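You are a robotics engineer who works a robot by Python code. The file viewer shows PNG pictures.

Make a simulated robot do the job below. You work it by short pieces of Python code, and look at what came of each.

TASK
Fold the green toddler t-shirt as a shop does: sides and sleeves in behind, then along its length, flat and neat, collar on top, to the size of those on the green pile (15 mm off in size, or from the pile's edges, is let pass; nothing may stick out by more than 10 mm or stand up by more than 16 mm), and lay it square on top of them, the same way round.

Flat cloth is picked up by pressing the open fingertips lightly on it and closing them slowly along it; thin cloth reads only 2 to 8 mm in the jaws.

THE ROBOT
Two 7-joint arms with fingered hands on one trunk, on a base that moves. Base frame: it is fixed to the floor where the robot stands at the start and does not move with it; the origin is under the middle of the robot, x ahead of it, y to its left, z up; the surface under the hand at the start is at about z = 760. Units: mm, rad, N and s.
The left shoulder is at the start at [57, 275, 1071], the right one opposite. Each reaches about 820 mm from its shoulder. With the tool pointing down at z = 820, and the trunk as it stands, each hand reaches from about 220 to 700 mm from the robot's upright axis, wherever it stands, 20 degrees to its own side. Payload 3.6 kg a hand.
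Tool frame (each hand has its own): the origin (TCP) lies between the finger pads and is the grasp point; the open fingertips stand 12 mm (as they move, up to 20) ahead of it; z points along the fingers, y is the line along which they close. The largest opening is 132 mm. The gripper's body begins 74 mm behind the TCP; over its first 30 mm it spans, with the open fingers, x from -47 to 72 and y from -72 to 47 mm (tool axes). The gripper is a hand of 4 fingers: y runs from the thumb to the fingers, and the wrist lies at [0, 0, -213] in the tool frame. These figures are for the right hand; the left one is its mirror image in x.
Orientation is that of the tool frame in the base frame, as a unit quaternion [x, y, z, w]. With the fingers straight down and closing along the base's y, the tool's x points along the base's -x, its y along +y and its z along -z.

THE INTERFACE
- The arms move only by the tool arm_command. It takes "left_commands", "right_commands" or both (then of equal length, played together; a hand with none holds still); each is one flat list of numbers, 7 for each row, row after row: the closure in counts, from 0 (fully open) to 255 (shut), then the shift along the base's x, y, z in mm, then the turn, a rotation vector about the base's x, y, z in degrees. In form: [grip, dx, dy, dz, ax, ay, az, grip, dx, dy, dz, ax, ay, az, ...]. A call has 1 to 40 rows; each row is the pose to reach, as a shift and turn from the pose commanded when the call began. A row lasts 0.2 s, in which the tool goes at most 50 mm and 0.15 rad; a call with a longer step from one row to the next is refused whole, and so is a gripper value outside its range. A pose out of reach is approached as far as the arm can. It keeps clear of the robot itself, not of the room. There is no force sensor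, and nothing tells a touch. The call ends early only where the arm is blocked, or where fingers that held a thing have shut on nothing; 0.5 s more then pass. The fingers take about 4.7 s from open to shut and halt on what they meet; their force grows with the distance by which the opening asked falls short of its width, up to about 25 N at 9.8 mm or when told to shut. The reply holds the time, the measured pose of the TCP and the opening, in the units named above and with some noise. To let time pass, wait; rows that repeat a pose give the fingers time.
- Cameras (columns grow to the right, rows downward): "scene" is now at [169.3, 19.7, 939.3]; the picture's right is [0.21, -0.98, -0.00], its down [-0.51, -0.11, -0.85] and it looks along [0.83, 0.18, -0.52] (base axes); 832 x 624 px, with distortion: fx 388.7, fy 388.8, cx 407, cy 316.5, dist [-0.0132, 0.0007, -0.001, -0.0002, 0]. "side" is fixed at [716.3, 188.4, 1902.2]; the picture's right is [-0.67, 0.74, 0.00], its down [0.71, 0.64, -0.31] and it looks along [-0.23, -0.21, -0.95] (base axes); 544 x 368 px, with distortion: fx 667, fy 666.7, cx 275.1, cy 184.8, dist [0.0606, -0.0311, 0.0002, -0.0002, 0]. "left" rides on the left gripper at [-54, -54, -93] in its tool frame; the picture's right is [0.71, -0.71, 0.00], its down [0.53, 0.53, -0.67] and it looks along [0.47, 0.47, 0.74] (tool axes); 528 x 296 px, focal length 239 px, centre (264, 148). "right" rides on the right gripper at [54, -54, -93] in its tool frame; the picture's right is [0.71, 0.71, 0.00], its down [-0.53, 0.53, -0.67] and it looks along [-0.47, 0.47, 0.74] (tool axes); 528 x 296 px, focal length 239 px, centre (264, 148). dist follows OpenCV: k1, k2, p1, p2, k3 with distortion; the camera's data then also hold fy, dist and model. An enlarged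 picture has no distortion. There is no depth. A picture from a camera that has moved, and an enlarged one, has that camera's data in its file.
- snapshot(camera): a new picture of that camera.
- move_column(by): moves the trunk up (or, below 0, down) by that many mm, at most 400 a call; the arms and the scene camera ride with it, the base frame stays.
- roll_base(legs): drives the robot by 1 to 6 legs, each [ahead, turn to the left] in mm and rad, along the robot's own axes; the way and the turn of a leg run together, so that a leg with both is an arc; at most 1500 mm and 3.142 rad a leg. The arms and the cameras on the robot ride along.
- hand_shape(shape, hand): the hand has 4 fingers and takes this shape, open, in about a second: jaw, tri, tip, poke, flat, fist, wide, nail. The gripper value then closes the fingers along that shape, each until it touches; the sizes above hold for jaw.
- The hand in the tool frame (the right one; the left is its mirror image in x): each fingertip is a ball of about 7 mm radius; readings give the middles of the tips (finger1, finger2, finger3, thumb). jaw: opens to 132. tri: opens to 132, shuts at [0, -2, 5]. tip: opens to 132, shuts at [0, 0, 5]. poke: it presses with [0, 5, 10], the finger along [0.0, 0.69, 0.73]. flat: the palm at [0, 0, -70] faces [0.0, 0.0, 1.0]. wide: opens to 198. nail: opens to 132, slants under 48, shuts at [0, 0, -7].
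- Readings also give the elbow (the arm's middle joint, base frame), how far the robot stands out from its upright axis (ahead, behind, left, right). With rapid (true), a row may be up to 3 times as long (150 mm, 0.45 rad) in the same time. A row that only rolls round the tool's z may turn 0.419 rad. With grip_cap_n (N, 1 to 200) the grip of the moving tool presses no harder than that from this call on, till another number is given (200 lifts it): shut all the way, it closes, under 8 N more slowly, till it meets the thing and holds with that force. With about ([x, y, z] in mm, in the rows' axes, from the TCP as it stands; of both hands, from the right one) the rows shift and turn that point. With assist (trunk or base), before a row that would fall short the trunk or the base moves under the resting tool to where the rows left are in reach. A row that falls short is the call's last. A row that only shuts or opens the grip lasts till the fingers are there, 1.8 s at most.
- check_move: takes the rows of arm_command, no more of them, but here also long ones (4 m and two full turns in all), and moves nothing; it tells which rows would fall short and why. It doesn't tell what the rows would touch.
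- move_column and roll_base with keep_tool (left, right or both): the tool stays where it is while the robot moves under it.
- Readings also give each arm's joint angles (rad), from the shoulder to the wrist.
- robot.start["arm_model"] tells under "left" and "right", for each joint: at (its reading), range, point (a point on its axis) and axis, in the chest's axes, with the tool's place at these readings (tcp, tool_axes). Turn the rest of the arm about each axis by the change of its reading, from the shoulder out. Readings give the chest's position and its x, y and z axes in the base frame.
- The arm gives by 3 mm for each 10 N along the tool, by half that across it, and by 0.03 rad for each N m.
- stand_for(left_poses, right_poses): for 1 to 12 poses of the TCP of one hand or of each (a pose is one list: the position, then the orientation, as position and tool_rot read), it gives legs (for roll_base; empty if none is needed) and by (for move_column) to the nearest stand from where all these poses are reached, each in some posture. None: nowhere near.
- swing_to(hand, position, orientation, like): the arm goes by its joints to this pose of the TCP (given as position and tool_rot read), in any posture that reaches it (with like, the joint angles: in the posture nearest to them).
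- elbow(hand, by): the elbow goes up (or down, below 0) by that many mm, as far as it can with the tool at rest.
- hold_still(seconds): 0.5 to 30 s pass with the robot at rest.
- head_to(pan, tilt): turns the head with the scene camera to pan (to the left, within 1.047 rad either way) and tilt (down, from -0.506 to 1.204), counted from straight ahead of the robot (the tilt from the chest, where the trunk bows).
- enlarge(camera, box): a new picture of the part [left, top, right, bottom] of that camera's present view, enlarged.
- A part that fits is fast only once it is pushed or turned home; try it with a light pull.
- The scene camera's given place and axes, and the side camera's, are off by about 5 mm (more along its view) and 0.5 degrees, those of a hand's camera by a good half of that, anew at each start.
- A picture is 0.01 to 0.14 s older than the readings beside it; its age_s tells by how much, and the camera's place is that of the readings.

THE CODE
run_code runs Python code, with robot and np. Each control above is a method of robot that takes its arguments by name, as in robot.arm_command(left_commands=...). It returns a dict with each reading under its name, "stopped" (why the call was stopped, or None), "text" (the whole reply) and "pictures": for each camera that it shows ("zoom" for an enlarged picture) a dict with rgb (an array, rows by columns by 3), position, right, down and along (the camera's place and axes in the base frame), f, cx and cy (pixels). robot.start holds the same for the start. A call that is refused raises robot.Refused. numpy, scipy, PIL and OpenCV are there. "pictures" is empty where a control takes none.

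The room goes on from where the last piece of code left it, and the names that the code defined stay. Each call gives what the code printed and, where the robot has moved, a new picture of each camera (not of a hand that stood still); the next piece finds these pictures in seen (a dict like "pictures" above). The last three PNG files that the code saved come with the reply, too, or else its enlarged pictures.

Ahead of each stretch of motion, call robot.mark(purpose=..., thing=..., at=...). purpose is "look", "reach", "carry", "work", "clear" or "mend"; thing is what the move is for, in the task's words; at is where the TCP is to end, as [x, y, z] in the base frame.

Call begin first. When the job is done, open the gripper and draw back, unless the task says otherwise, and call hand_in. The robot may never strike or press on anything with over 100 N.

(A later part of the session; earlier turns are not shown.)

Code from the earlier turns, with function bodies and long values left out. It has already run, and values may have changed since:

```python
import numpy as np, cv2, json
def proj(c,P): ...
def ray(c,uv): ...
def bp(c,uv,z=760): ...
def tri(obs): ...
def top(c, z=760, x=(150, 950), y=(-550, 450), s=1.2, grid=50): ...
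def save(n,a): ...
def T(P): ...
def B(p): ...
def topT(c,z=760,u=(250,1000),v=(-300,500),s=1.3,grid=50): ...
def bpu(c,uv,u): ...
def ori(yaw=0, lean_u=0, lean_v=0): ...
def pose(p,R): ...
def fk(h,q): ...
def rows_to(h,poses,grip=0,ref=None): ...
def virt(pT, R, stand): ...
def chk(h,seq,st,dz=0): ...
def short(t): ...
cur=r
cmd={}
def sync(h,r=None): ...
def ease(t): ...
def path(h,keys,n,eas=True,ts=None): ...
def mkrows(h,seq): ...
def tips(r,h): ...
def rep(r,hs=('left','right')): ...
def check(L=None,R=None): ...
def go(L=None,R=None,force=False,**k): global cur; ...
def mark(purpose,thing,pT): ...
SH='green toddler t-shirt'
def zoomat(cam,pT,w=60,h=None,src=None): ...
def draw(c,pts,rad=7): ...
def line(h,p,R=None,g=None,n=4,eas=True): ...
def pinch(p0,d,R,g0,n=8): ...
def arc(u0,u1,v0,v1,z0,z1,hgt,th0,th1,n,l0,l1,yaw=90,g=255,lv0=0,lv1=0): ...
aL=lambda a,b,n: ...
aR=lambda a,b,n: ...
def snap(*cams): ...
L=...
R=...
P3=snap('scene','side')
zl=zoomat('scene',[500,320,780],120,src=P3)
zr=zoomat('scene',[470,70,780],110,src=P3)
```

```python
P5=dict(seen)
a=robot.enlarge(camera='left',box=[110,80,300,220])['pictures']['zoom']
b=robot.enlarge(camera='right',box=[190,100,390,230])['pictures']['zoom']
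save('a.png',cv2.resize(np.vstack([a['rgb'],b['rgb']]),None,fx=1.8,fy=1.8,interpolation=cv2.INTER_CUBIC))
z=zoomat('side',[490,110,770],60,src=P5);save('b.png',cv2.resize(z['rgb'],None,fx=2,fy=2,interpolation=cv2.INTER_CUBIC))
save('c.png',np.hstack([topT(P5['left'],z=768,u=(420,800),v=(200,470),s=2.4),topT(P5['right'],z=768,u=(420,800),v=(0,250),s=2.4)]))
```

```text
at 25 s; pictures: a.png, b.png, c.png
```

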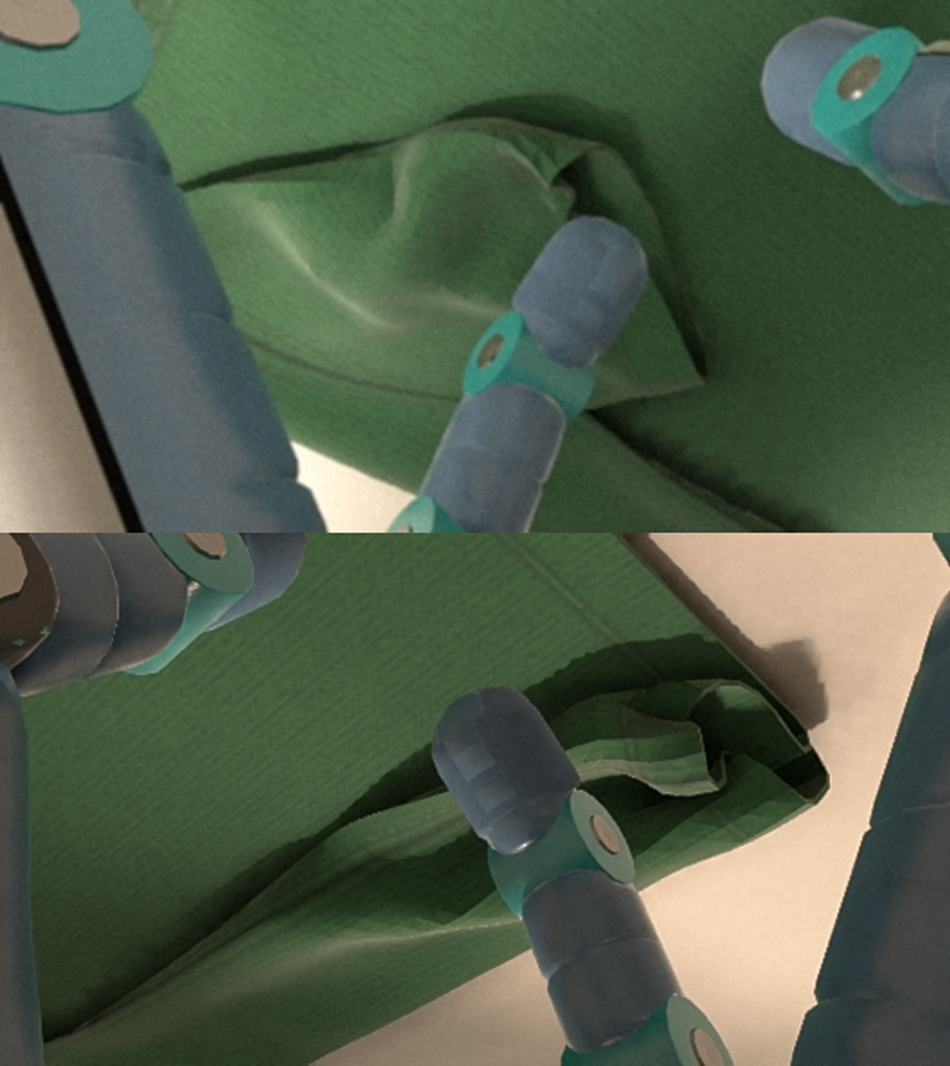

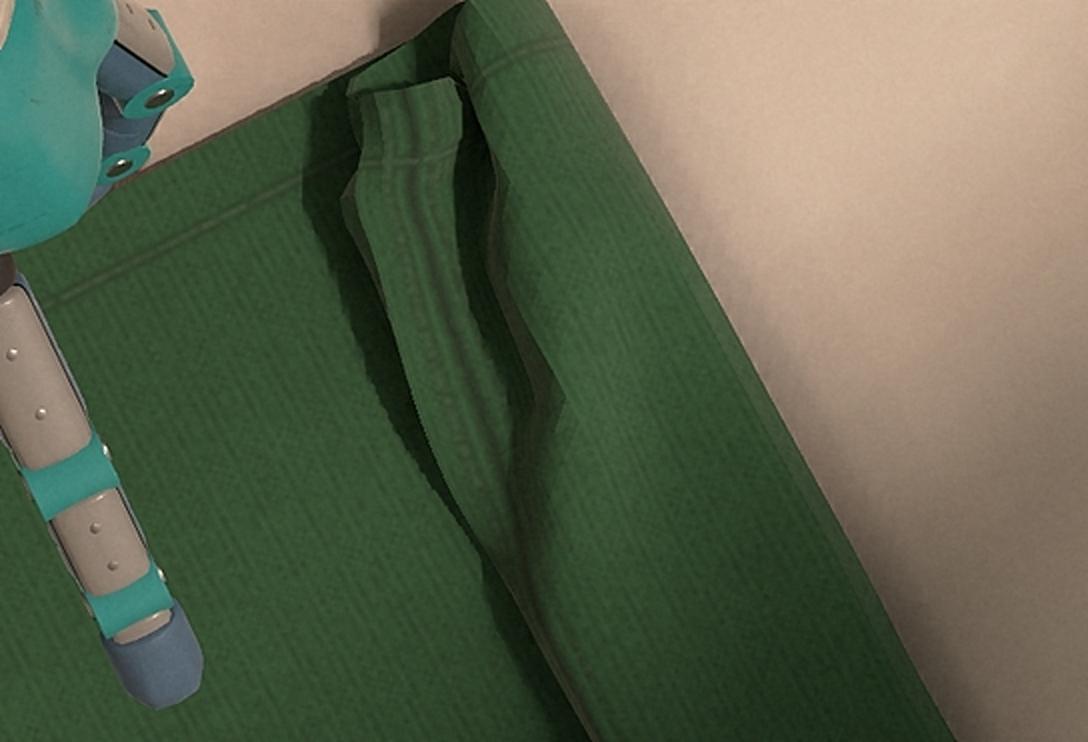

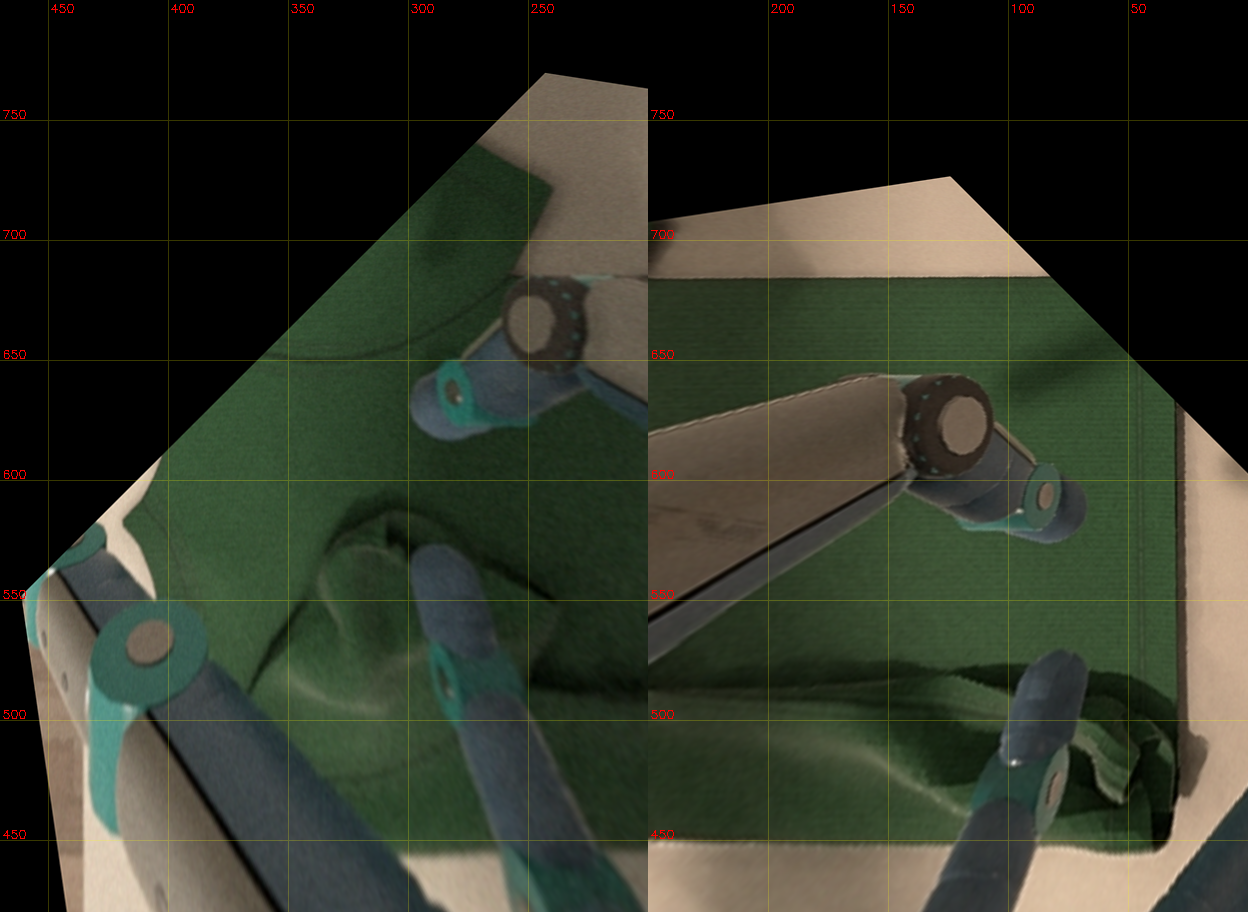

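```python
mark('work',SH,[569,319,777])
L=path('left',[([562,319,806],ori(90),200),([553,319,777],ori(90),200)],9)
R=path('right',[([492,52,806],ori(90),210),([481,52,775.5],ori(90),210)],9)
def spread(p0,d,R,g0,g1,n=6):
    p0=np.array(p0,float);d=np.array(d,float)
    return [(p0+d*i/n,R,g0+(g1-g0)*i/n) for i in range(1,n+1)]
L+=spread([553,319,777],[14,0,0],ori(90),200,146,7)
R+=spread([481,52,775.5],[12.5,0,0],ori(90),210,161,7)
r=go(L,R)
P3=snap('scene','side')
zl=zoomat('scene',[520,320,780],100,src=P3);zr=zoomat('scene',[470,70,780],110,src=P3)
save('a.png',zl['rgb']);save('b.png',zr['rgb'])
save('c.png',np.hstack([topT(P3['side'],z=767,u=(380,800),v=(-20,470),s=1.5),topT(P3['scene'],z=764,u=(380,800),v=(-20,470),s=1.5)]))
```

```text
stopped: None t 28.7
left tcp [565.9 319.2 778.2] err [-1.1  0.2  1.2] rot err 0.007 gap 45.2 
   f2 [546.9 318.6 776.9] th [590.3 319.  775.8] tool [0.7, 19.0, 1.4] [0.2, -24.4, 2.3] 
   q [1.826, 0.853, -2.051, 1.518, -1.164, 0.977, 0.696] elbow [ 361.7  456.  1145.9]
right tcp [493.   51.7 777. ] err [-0.5 -0.3  1.5] rot err 0.003 gap 48.8 
   f2 [463.2  52.1 772.2] th [523.8  51.7 772. ] tool [-0.4, 29.8, 4.8] [0.1, -30.8, 5.0] 
   q [1.55, 0.475, -1.447, 1.656, 1.508, -1.386, -1.538] elbow [ 472.2 -232.2 1046. ]
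at 29 s; pictures: scene, right, left, side, a.png, b.png, c.png
```

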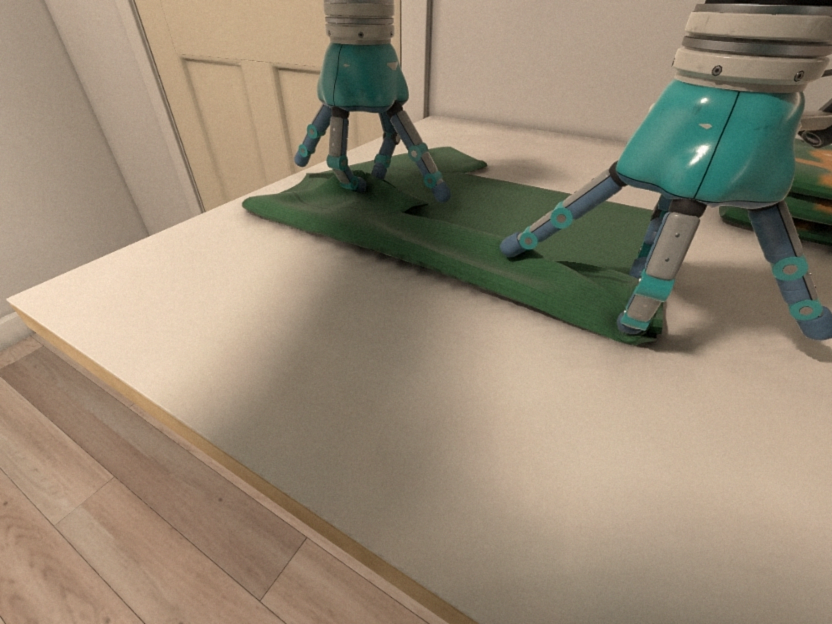

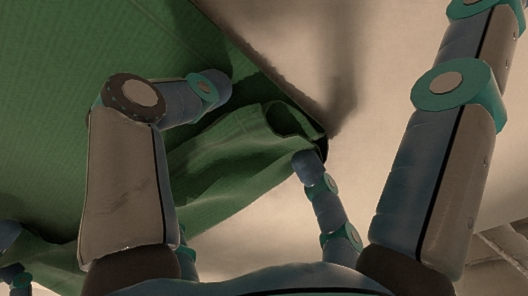

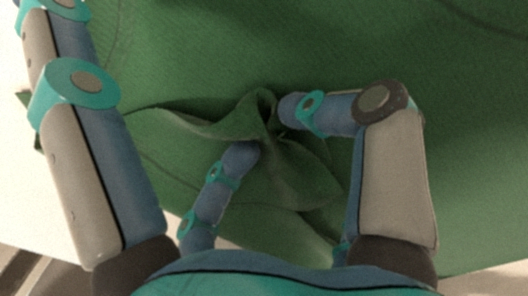

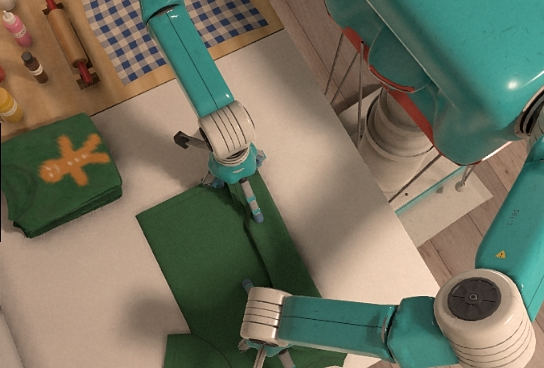

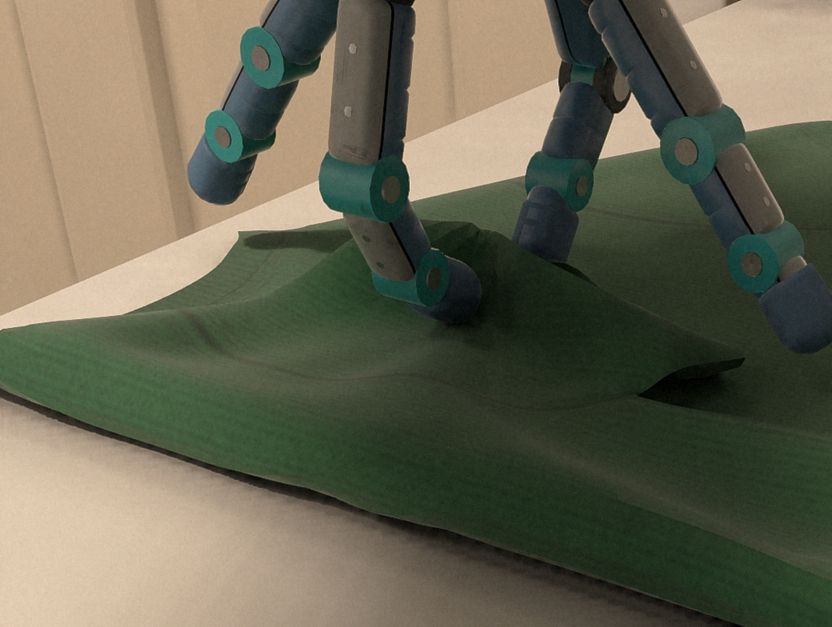

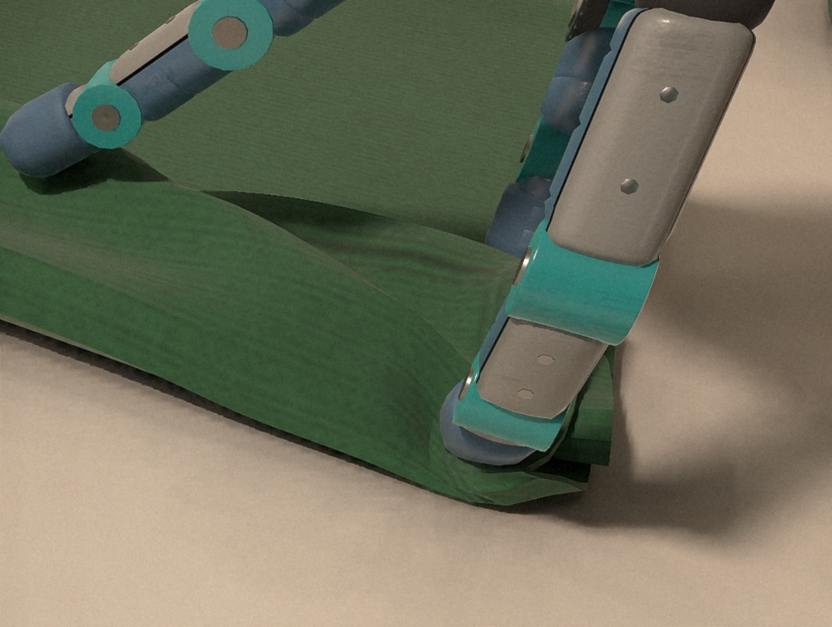

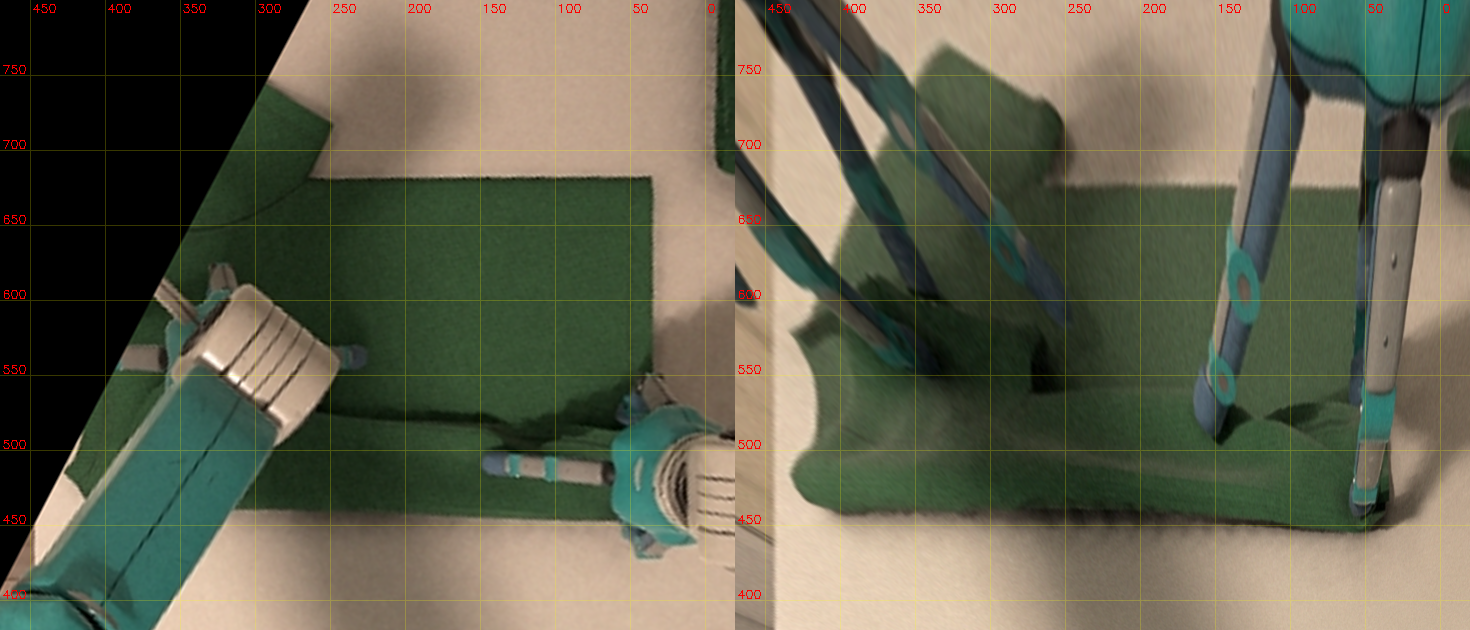

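```python
r=robot.snapshot(camera='left');print(r['text'])
a=robot.enlarge(camera='left',box=[170,60,360,200])['pictures']['zoom']
b=robot.enlarge(camera='right',box=[160,50,360,190])['pictures']['zoom']
save('a.png',cv2.resize(np.vstack([a['rgb'],b['rgb']]),None,fx=1.8,fy=1.8,interpolation=cv2.INTER_CUBIC))
print(cur['text'])
```

```text
taken
time: 28.7
left_position: [641.3, 104.2, 778.2]
left_tool_rot: [-0.571, 0.821, 0.003, -0.001]
left_finger_gap: 45.2
left_shape: tip
left_fingertips: [[-93.2, 0.0, -6.0], [0.7, 19.0, 1.4], [90.8, 0.3, -5.2], [0.2, -24.4, 2.3]]
left_joint angles: [1.826, 0.853, -2.051, 1.518, -1.164, 0.977, 0.696]
left_elbow: [496.9, 303.1, 1145.9]
right_position: [480.5, -121.7, 777.0]
right_tool_rot: [-0.573, 0.82, 0.0, 0.001]
right_finger_gap: 48.8
right_shape: tip
right_fingertips: [[93.5, -0.2, -8.0], [-0.4, 29.8, 4.8], [-93.1, -0.3, -6.3], [0.1, -30.8, 5.0]]
right_joint angles: [1.55, 0.475, -1.447, 1.656, 1.508, -1.386, -1.538]
right_elbow: [363.0, -381.0, 1046.0]
left joints allow a turn about the tool's z of: [3.665, -2.618]
right joints allow a turn about the tool's z of: [4.538, -1.396]
trunk travel left (down, up): [-324.0, 351.0]
robot x, y, heading: [74.8, -1.4, -0.241]
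stands out: [610.0, 250.0, 470.0, 370.0]
chest position: [92.5, -3.5, 1048.4]
chest axes: [[0.9685, -0.2364, -0.0785], [0.2371, 0.9715, -0.0001], [0.0763, -0.0186, 0.9969]]
head pan, tilt: [0.419, 0.681]
at 30 s; pictures: a.png
```

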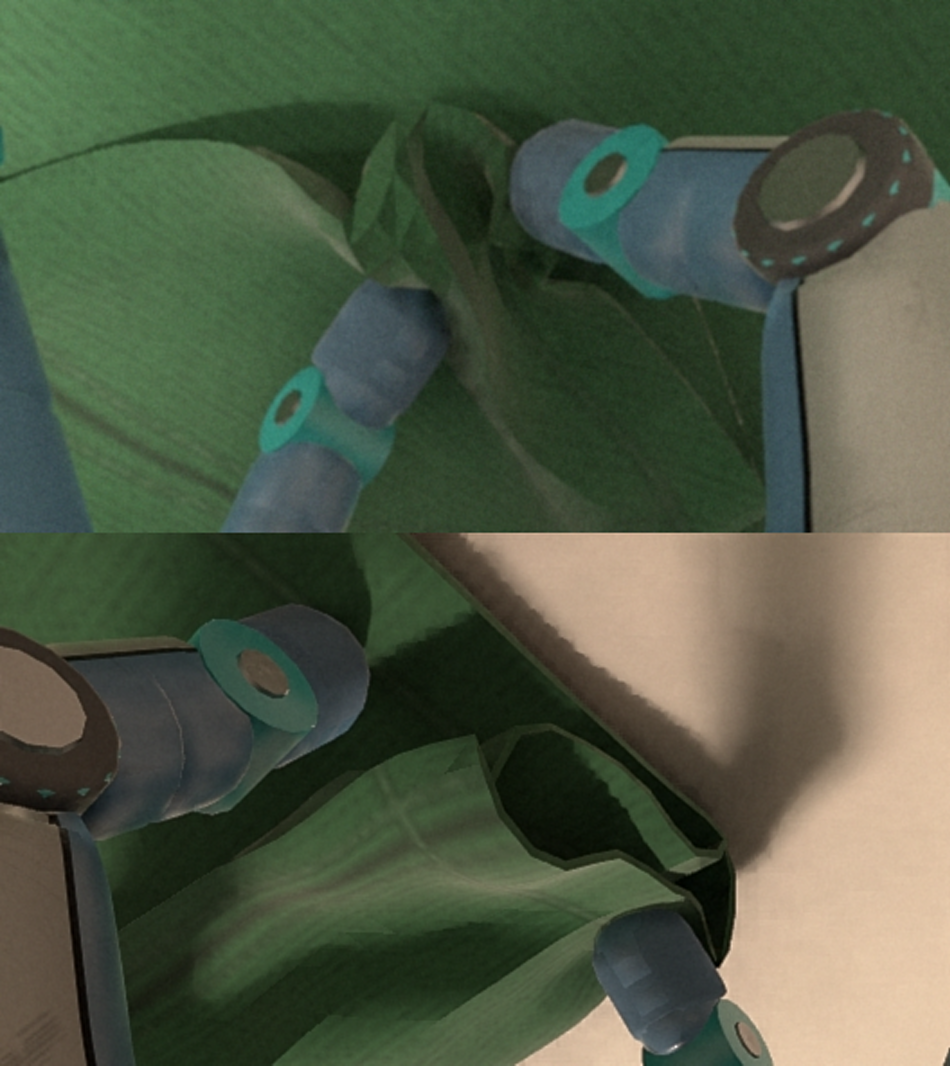

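```python
mark('mend',SH,[549,319,778.5])
L=[(np.array([564,319,778.]),ori(90,-1.5),146),(np.array([561,319,778.5]),ori(90,-2.5),146)]
L+=spread([561,319,778.5],[-11,0,0],ori(90,-2.2),146,104,6)
r=go(L,None)
P3=snap('scene','side')
zl=zoomat('scene',[520,320,780],100,src=P3)
a=robot.enlarge(camera='left',box=[150,50,370,210])['pictures']['zoom']
save('a.png',zl['rgb']);save('b.png',cv2.resize(a['rgb'],None,fx=1.8,fy=1.8,interpolation=cv2.INTER_CUBIC))
save('c.png',np.hstack([topT(P3['side'],z=767,u=(380,800),v=(-20,470),s=1.5),topT(P3['scene'],z=764,u=(380,800),v=(-20,470),s=1.5)]))
```

```text
stopped: None t 31.9
left tcp [548.2 319.4 779.8] err [-1.8  0.4  1.3] rot err 0.004 gap 77.2 
   f2 [502.8 319.3 776.4] th [592.2 319.3 772.3] tool [0.3, 45.2, 5.3] [0.0, -44.3, 5.7] 
   q [1.836, 0.876, -2.054, 1.573, -1.157, 0.991, 0.714] elbow [ 358.   461.1 1150. ]
at 32 s; pictures: scene, left, side, a.png, b.png, c.png
```

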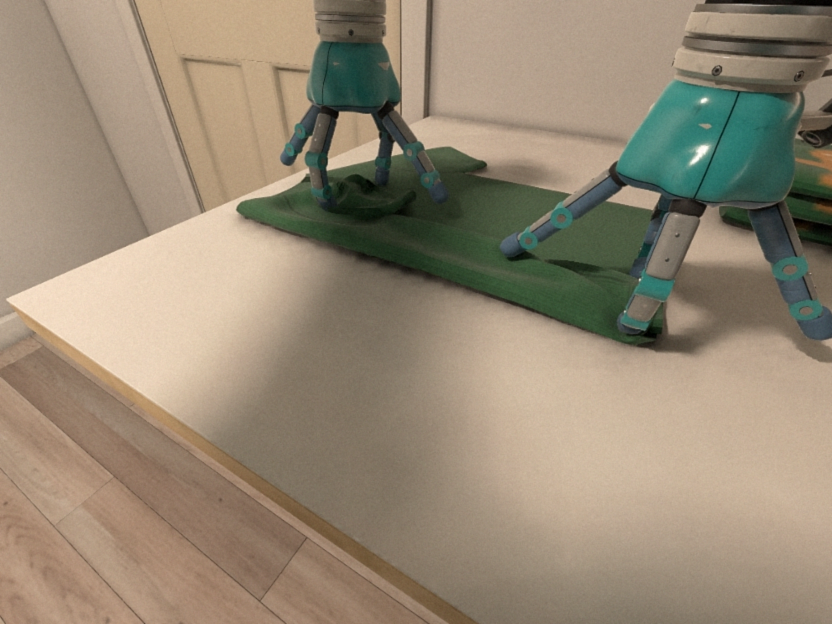

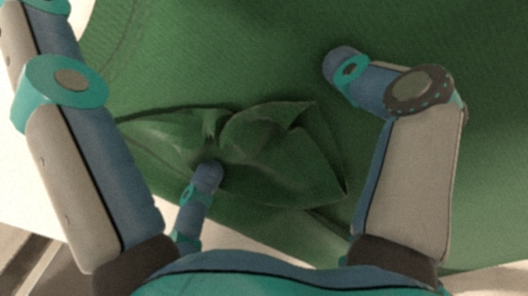

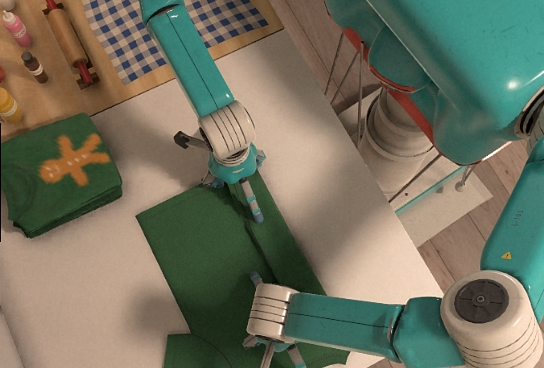

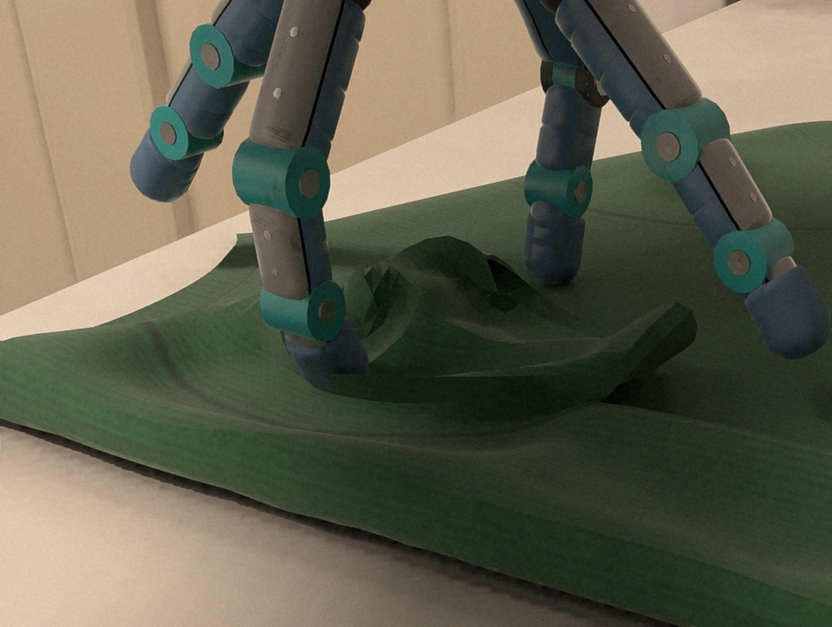

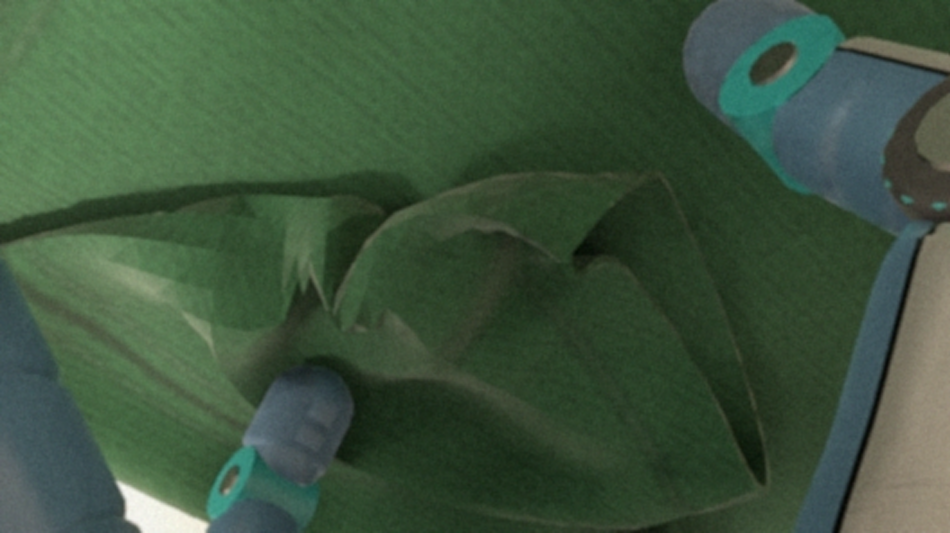

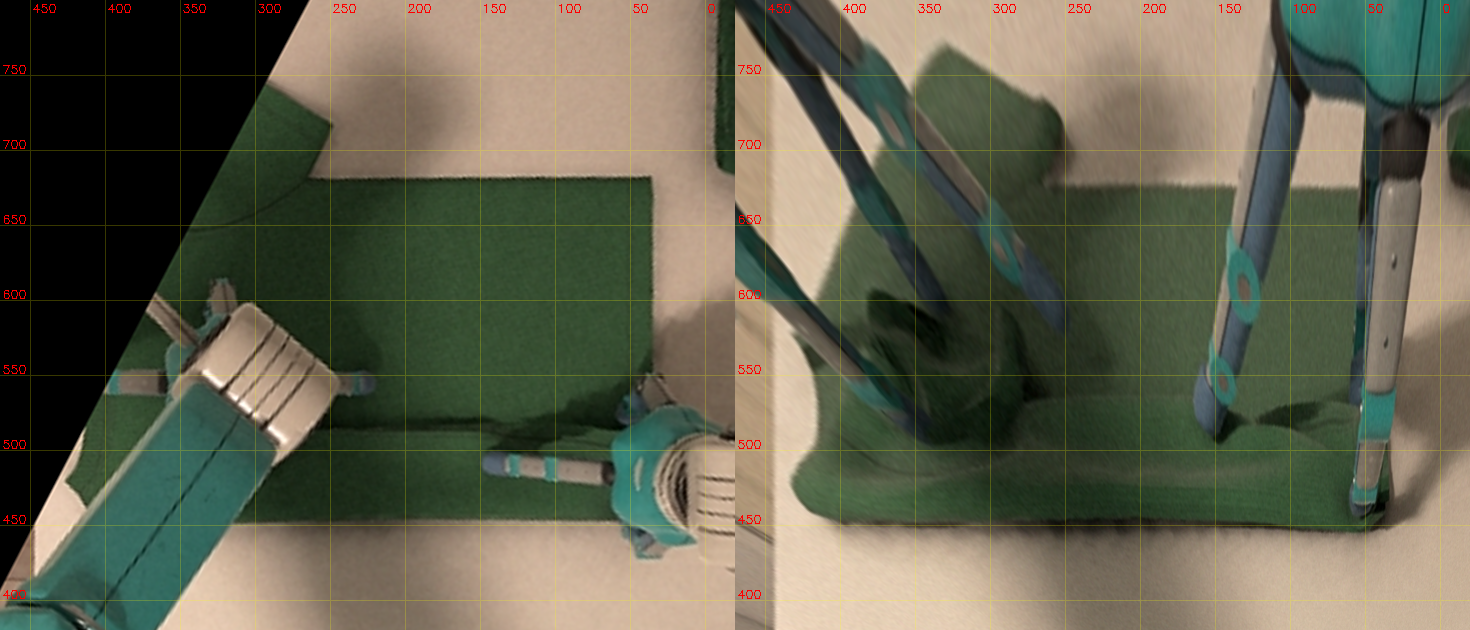

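```python
for n,o in dict(lowcorner=[(a,(765/1.8,485/1.8)),(zl,(693,318))],seamcorner=[(a,(572/1.8,260/1.8)),(zl,(500,290))],crest=[(a,(480/1.8,226/1.8)),(zl,(445,237))],kink=[(a,(310/1.8,265/1.8)),(zl,(378,266))]).items():
    P,e=tri(o);print(n,T(P),np.array(e))
for z in (768,775,782):print(z,[T(bp(a,np.array(q)/1.8,z))[:2] for q in [(660,175),(572,260),(630,265),(765,485),(480,226)]])
save('a.png',topT(seen['left'],z=772,u=(440,640),v=(220,420),s=4.5,grid=20))
```

```text
lowcorner [551.9 258.7 784.1] [4.6 4.6]
seamcorner [556.  316.4 776.8] [4.8 4.8]
crest [556.2 334.  786.4] [3.8 3.8]
kink [534.1 342.3 783.8] [0.8 0.8]
768 [array([574.6, 309.8]), array([554.3, 306.6]), array([560.5, 299.1]), array([543.4, 230.3]), array([548.3, 322. ])]
775 [array([576.7, 314.1]), array([557.8, 311.1]), array([563.6, 304.1]), array([547.6, 240. ]), array([552.2, 325.4])]
782 [array([578.8, 318.4]), array([561.3, 315.5]), array([566.7, 309.1]), array([551.9, 249.6]), array([556. , 328.9])]
at 32 s; pictures: a.png
```

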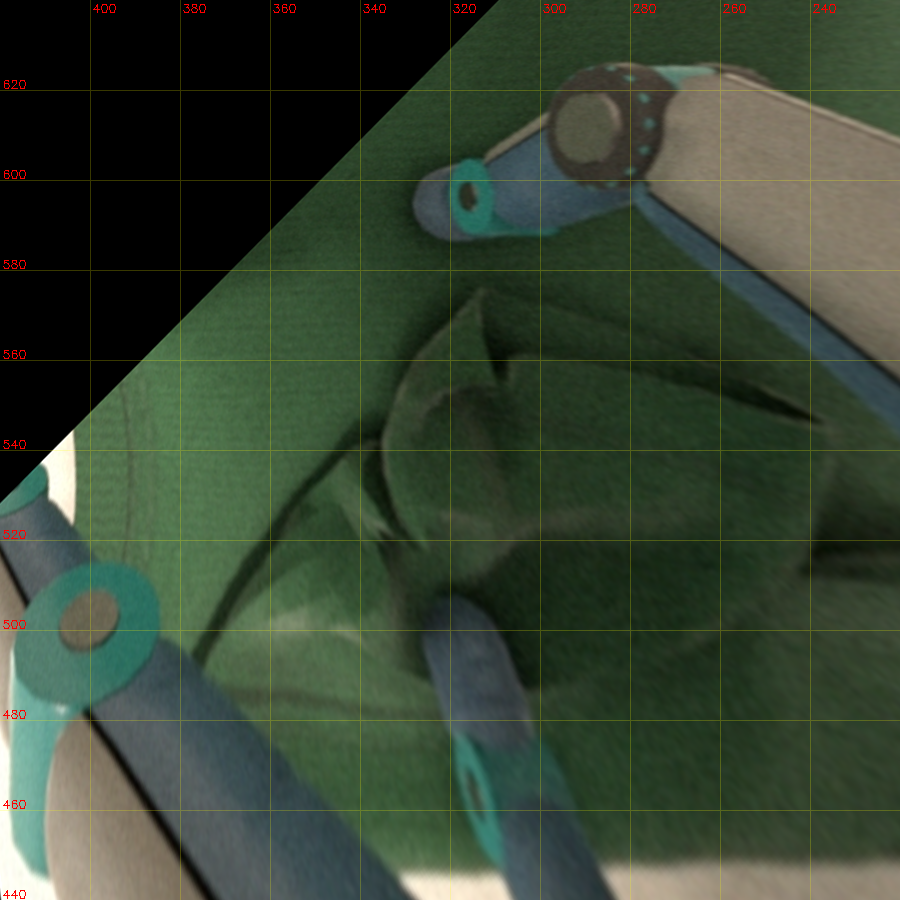

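```python
mark('mend',SH,[511,322,778])
L=path('left',[([548,319,800],ori(88,0),104),([530,321,808],ori(84,0),104),([511,322,800],ori(80,0),104)],8)
r=go(L,None)
P3=snap('scene','left')
zl=zoomat('scene',[520,320,780],100,src=P3)
save('a.png',zl['rgb'])
save('b.png',topT(P3['left'],z=776,u=(440,640),v=(220,420),s=4.5,grid=20))
```

```text
stopped: None t 33.7
left tcp [509.9 322.1 801.5] err [-1.1  0.1  1.5] rot err 0.005 gap 77.6 
   f2 [464.3 330.2 796.4] th [555.4 315.  797. ] tool [-0.1, 46.3, 4.9] [-0.9, -46.1, 4.7] 
   q [1.936, 0.997, -2.1, 1.817, -1.251, 0.937, 0.684] elbow [ 331.6  483.1 1179.1]
at 34 s; pictures: scene, left, side, a.png, b.png
```

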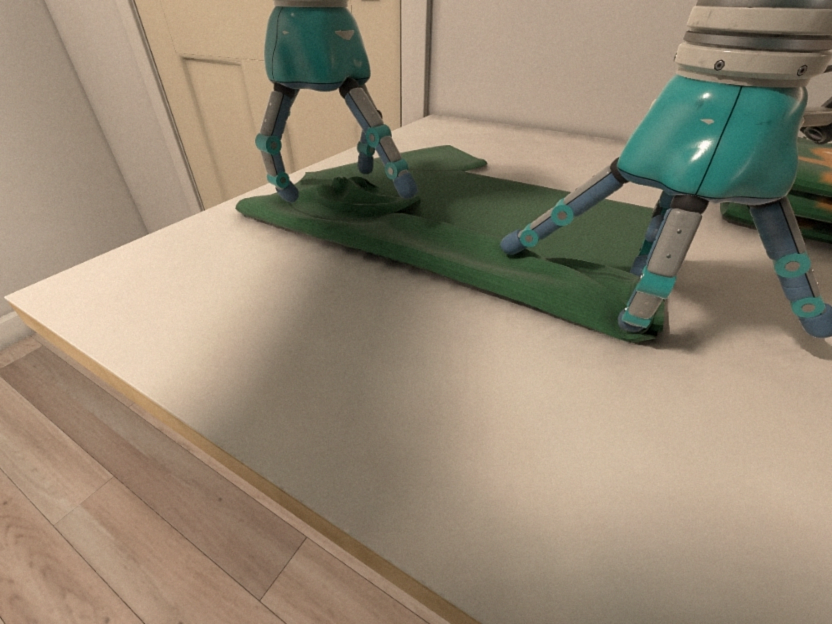

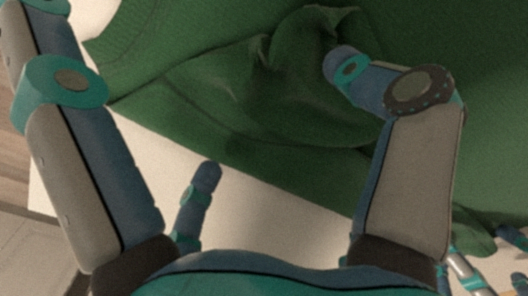

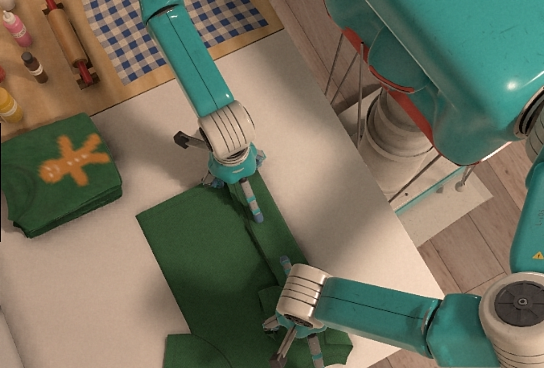

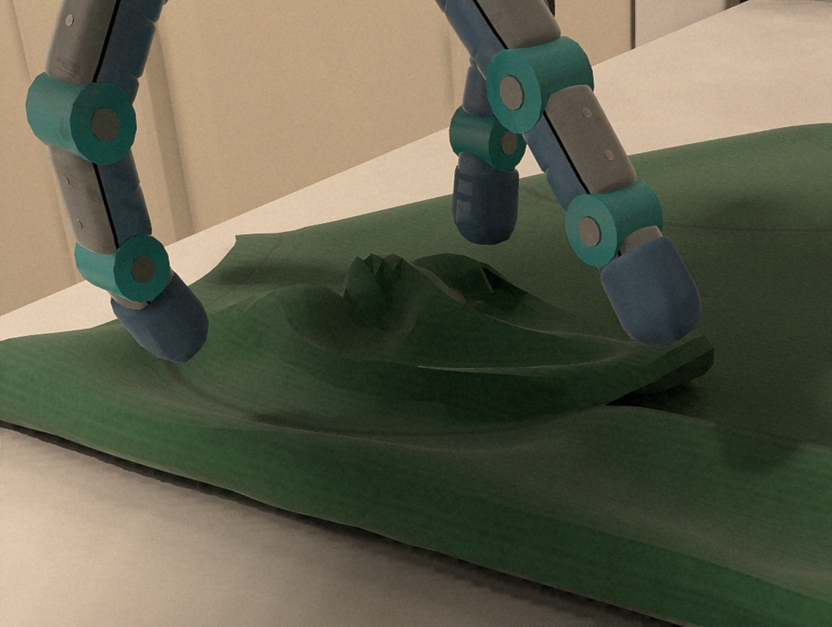

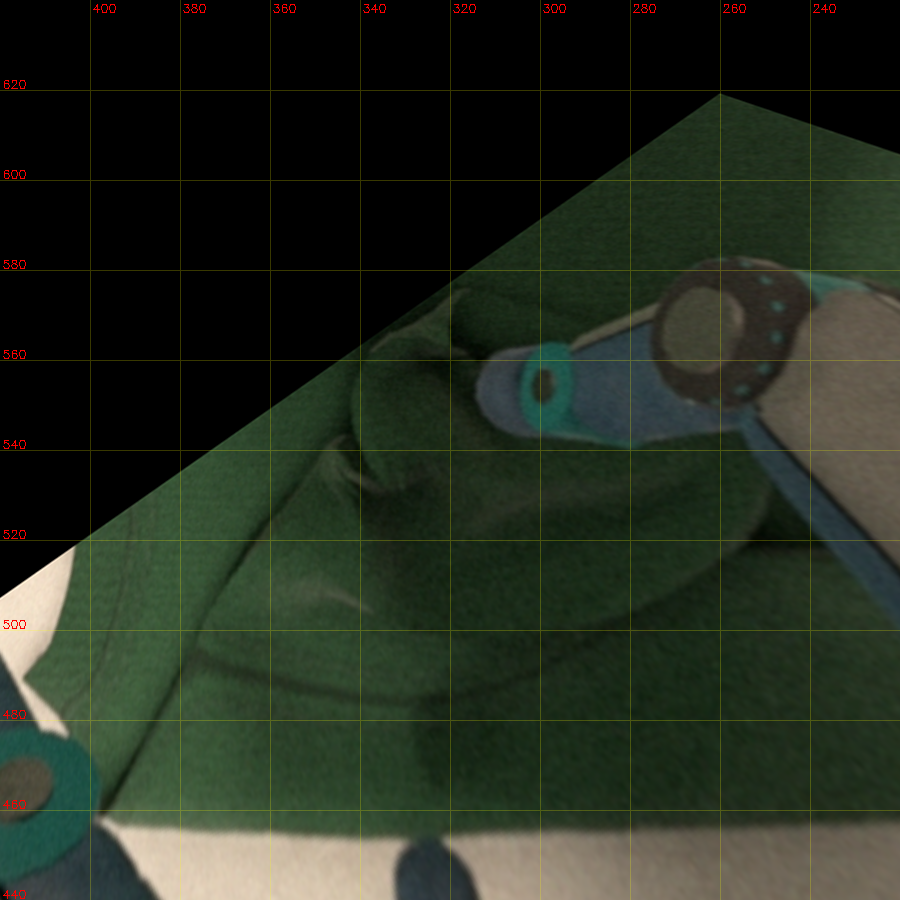

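```python
print(cmd['left'][0],cmd['right'][0])
mark('mend',SH,[533,326,778])
def spread_about(f2,z,y0,y1,g0,g1,n,sp0,sp1):
    out=[]
    for i in range(1,n+1):
        k=i/n;y=y0+(y1-y0)*k;sp=sp0+(sp1-sp0)*k;a=np.radians(y-90)
        out.append((np.array([f2[0]+sp/2*np.cos(a),f2[1]+sp/2*np.sin(a),z]),ori(y),g0+(g1-g0)*k))
    return out
L=line('left',[512.5,323,777.8],n=4)
L+=spread_about((467,331),777.8,80,85,104,64,5,92.4,112.5)
r=go(L,None)
P3=snap('scene','left')
zl=zoomat('scene',[520,320,780],100,src=P3)
save('a.png',zl['rgb'])
save('b.png',topT(P3['left'],z=772,u=(440,640),v=(220,420),s=4.5,grid=20))
```

```text
[511. 322. 800.] [493.5  52.  775.5]
stopped: None t 36.0
left tcp [522.1 325.8 778.6] err [-0.9 -0.3  0.8] rot err 0.005 gap 98.3 
   f2 [466.8 330.7 773.9] th [579.2 320.7 773.6] tool [0.2, 55.5, 4.8] [-0.1, -57.3, 4.9] 
   q [1.878, 0.955, -2.1, 1.74, -1.251, 0.915, 0.73] elbow [ 341.8  478.3 1162. ]
at 36 s; pictures: scene, left, side, a.png, b.png
```

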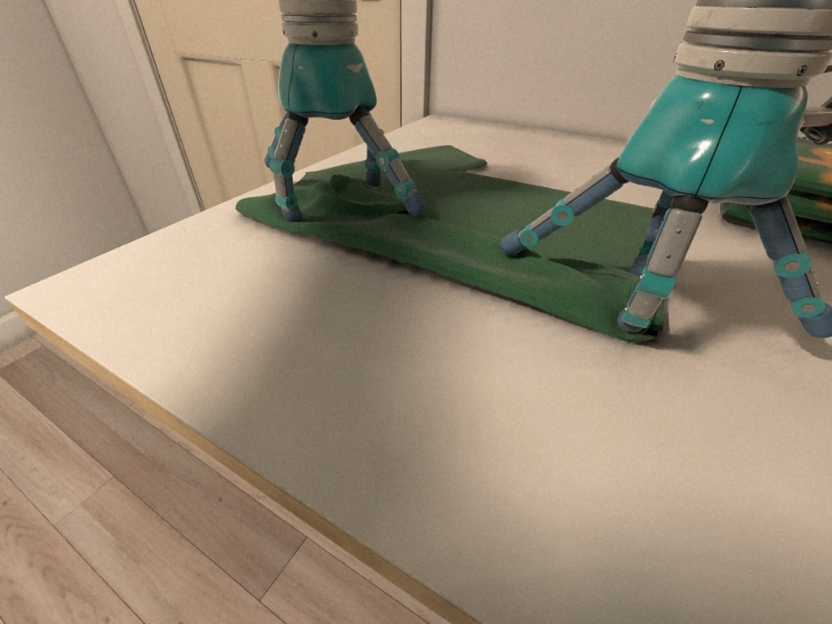

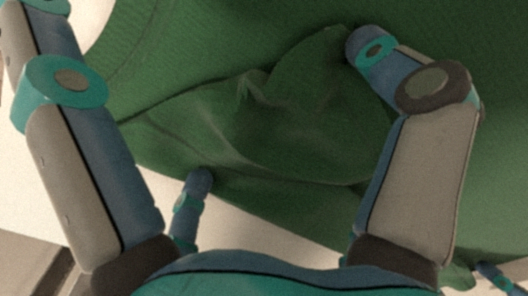

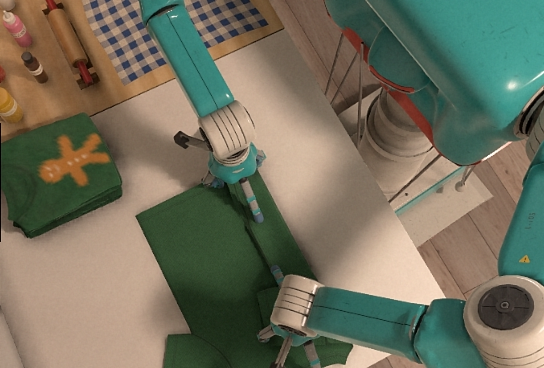

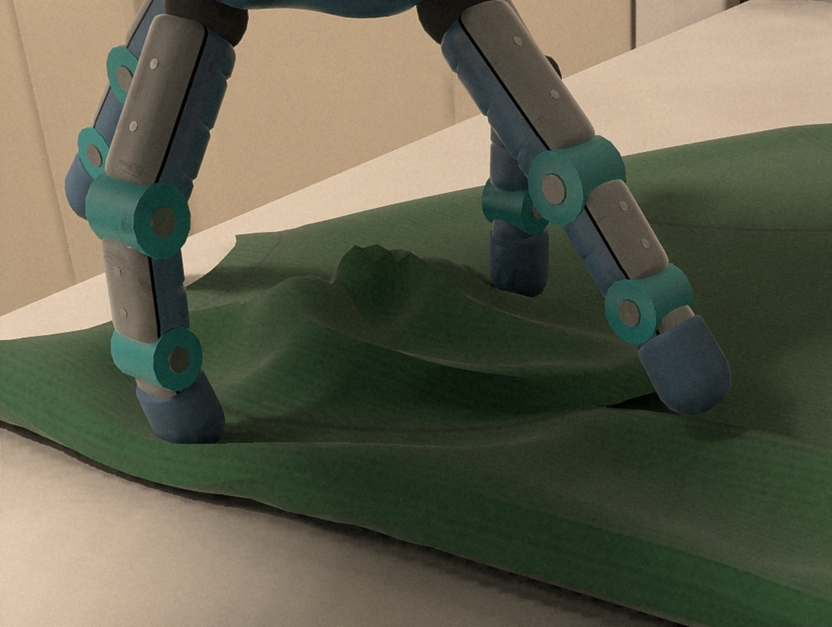

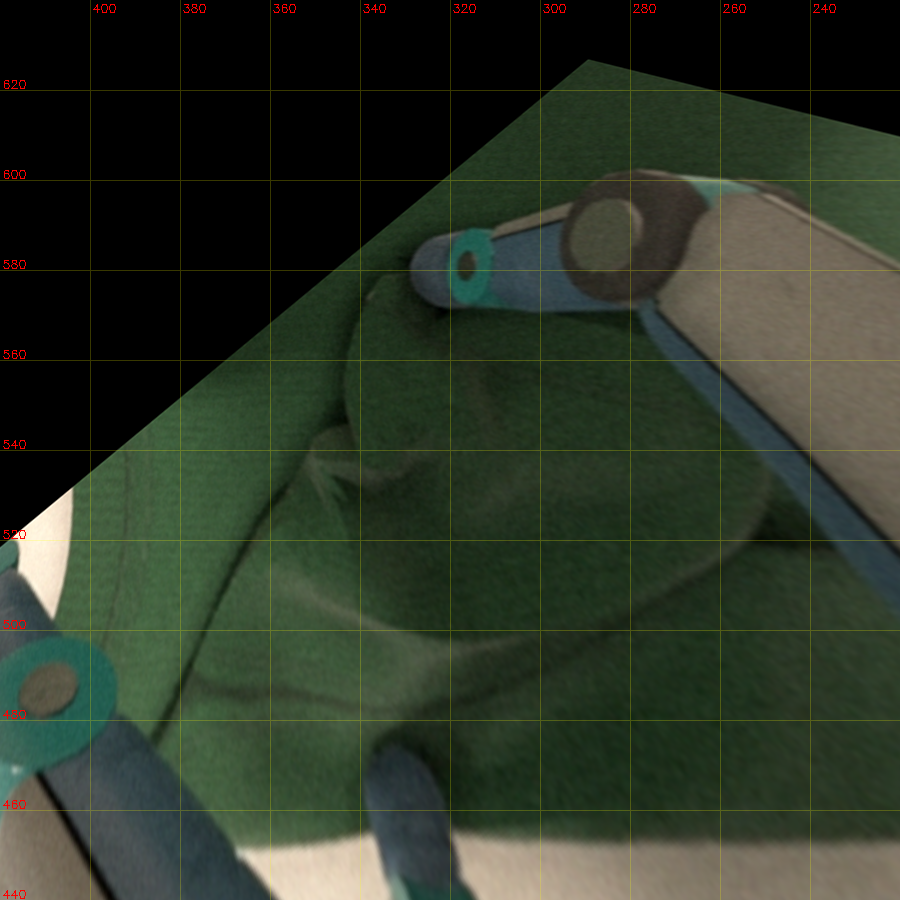

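```python
L=[(cmd['left'][0]-[0,0,1.5],cmd['left'][1],64)]+spread_about((467,331),776.3,85,86,64,14,6,112.5,138.3)
r=go(L,None)
P3=snap('scene','left')
zl=zoomat('scene',[520,320,780],100,src=P3)
save('a.png',zl['rgb'])
save('b.png',topT(P3['left'],z=772,u=(440,640),v=(220,420),s=4.5,grid=20))
```

```text
stopped: None t 37.9
left tcp [534.3 325.9 777.4] err [-1.7 -0.2  1.1] rot err 0.007 gap 125.6 
   f2 [463.  331.5 772.4] th [603.  321.6 772.4] tool [-0.2, 71.5, 4.8] [-0.8, -68.8, 5.2] 
   q [1.864, 0.932, -2.087, 1.686, -1.234, 0.927, 0.717] elbow [ 347.   472.9 1157.9]
at 38 s; pictures: scene, left, side, a.png, b.png
```

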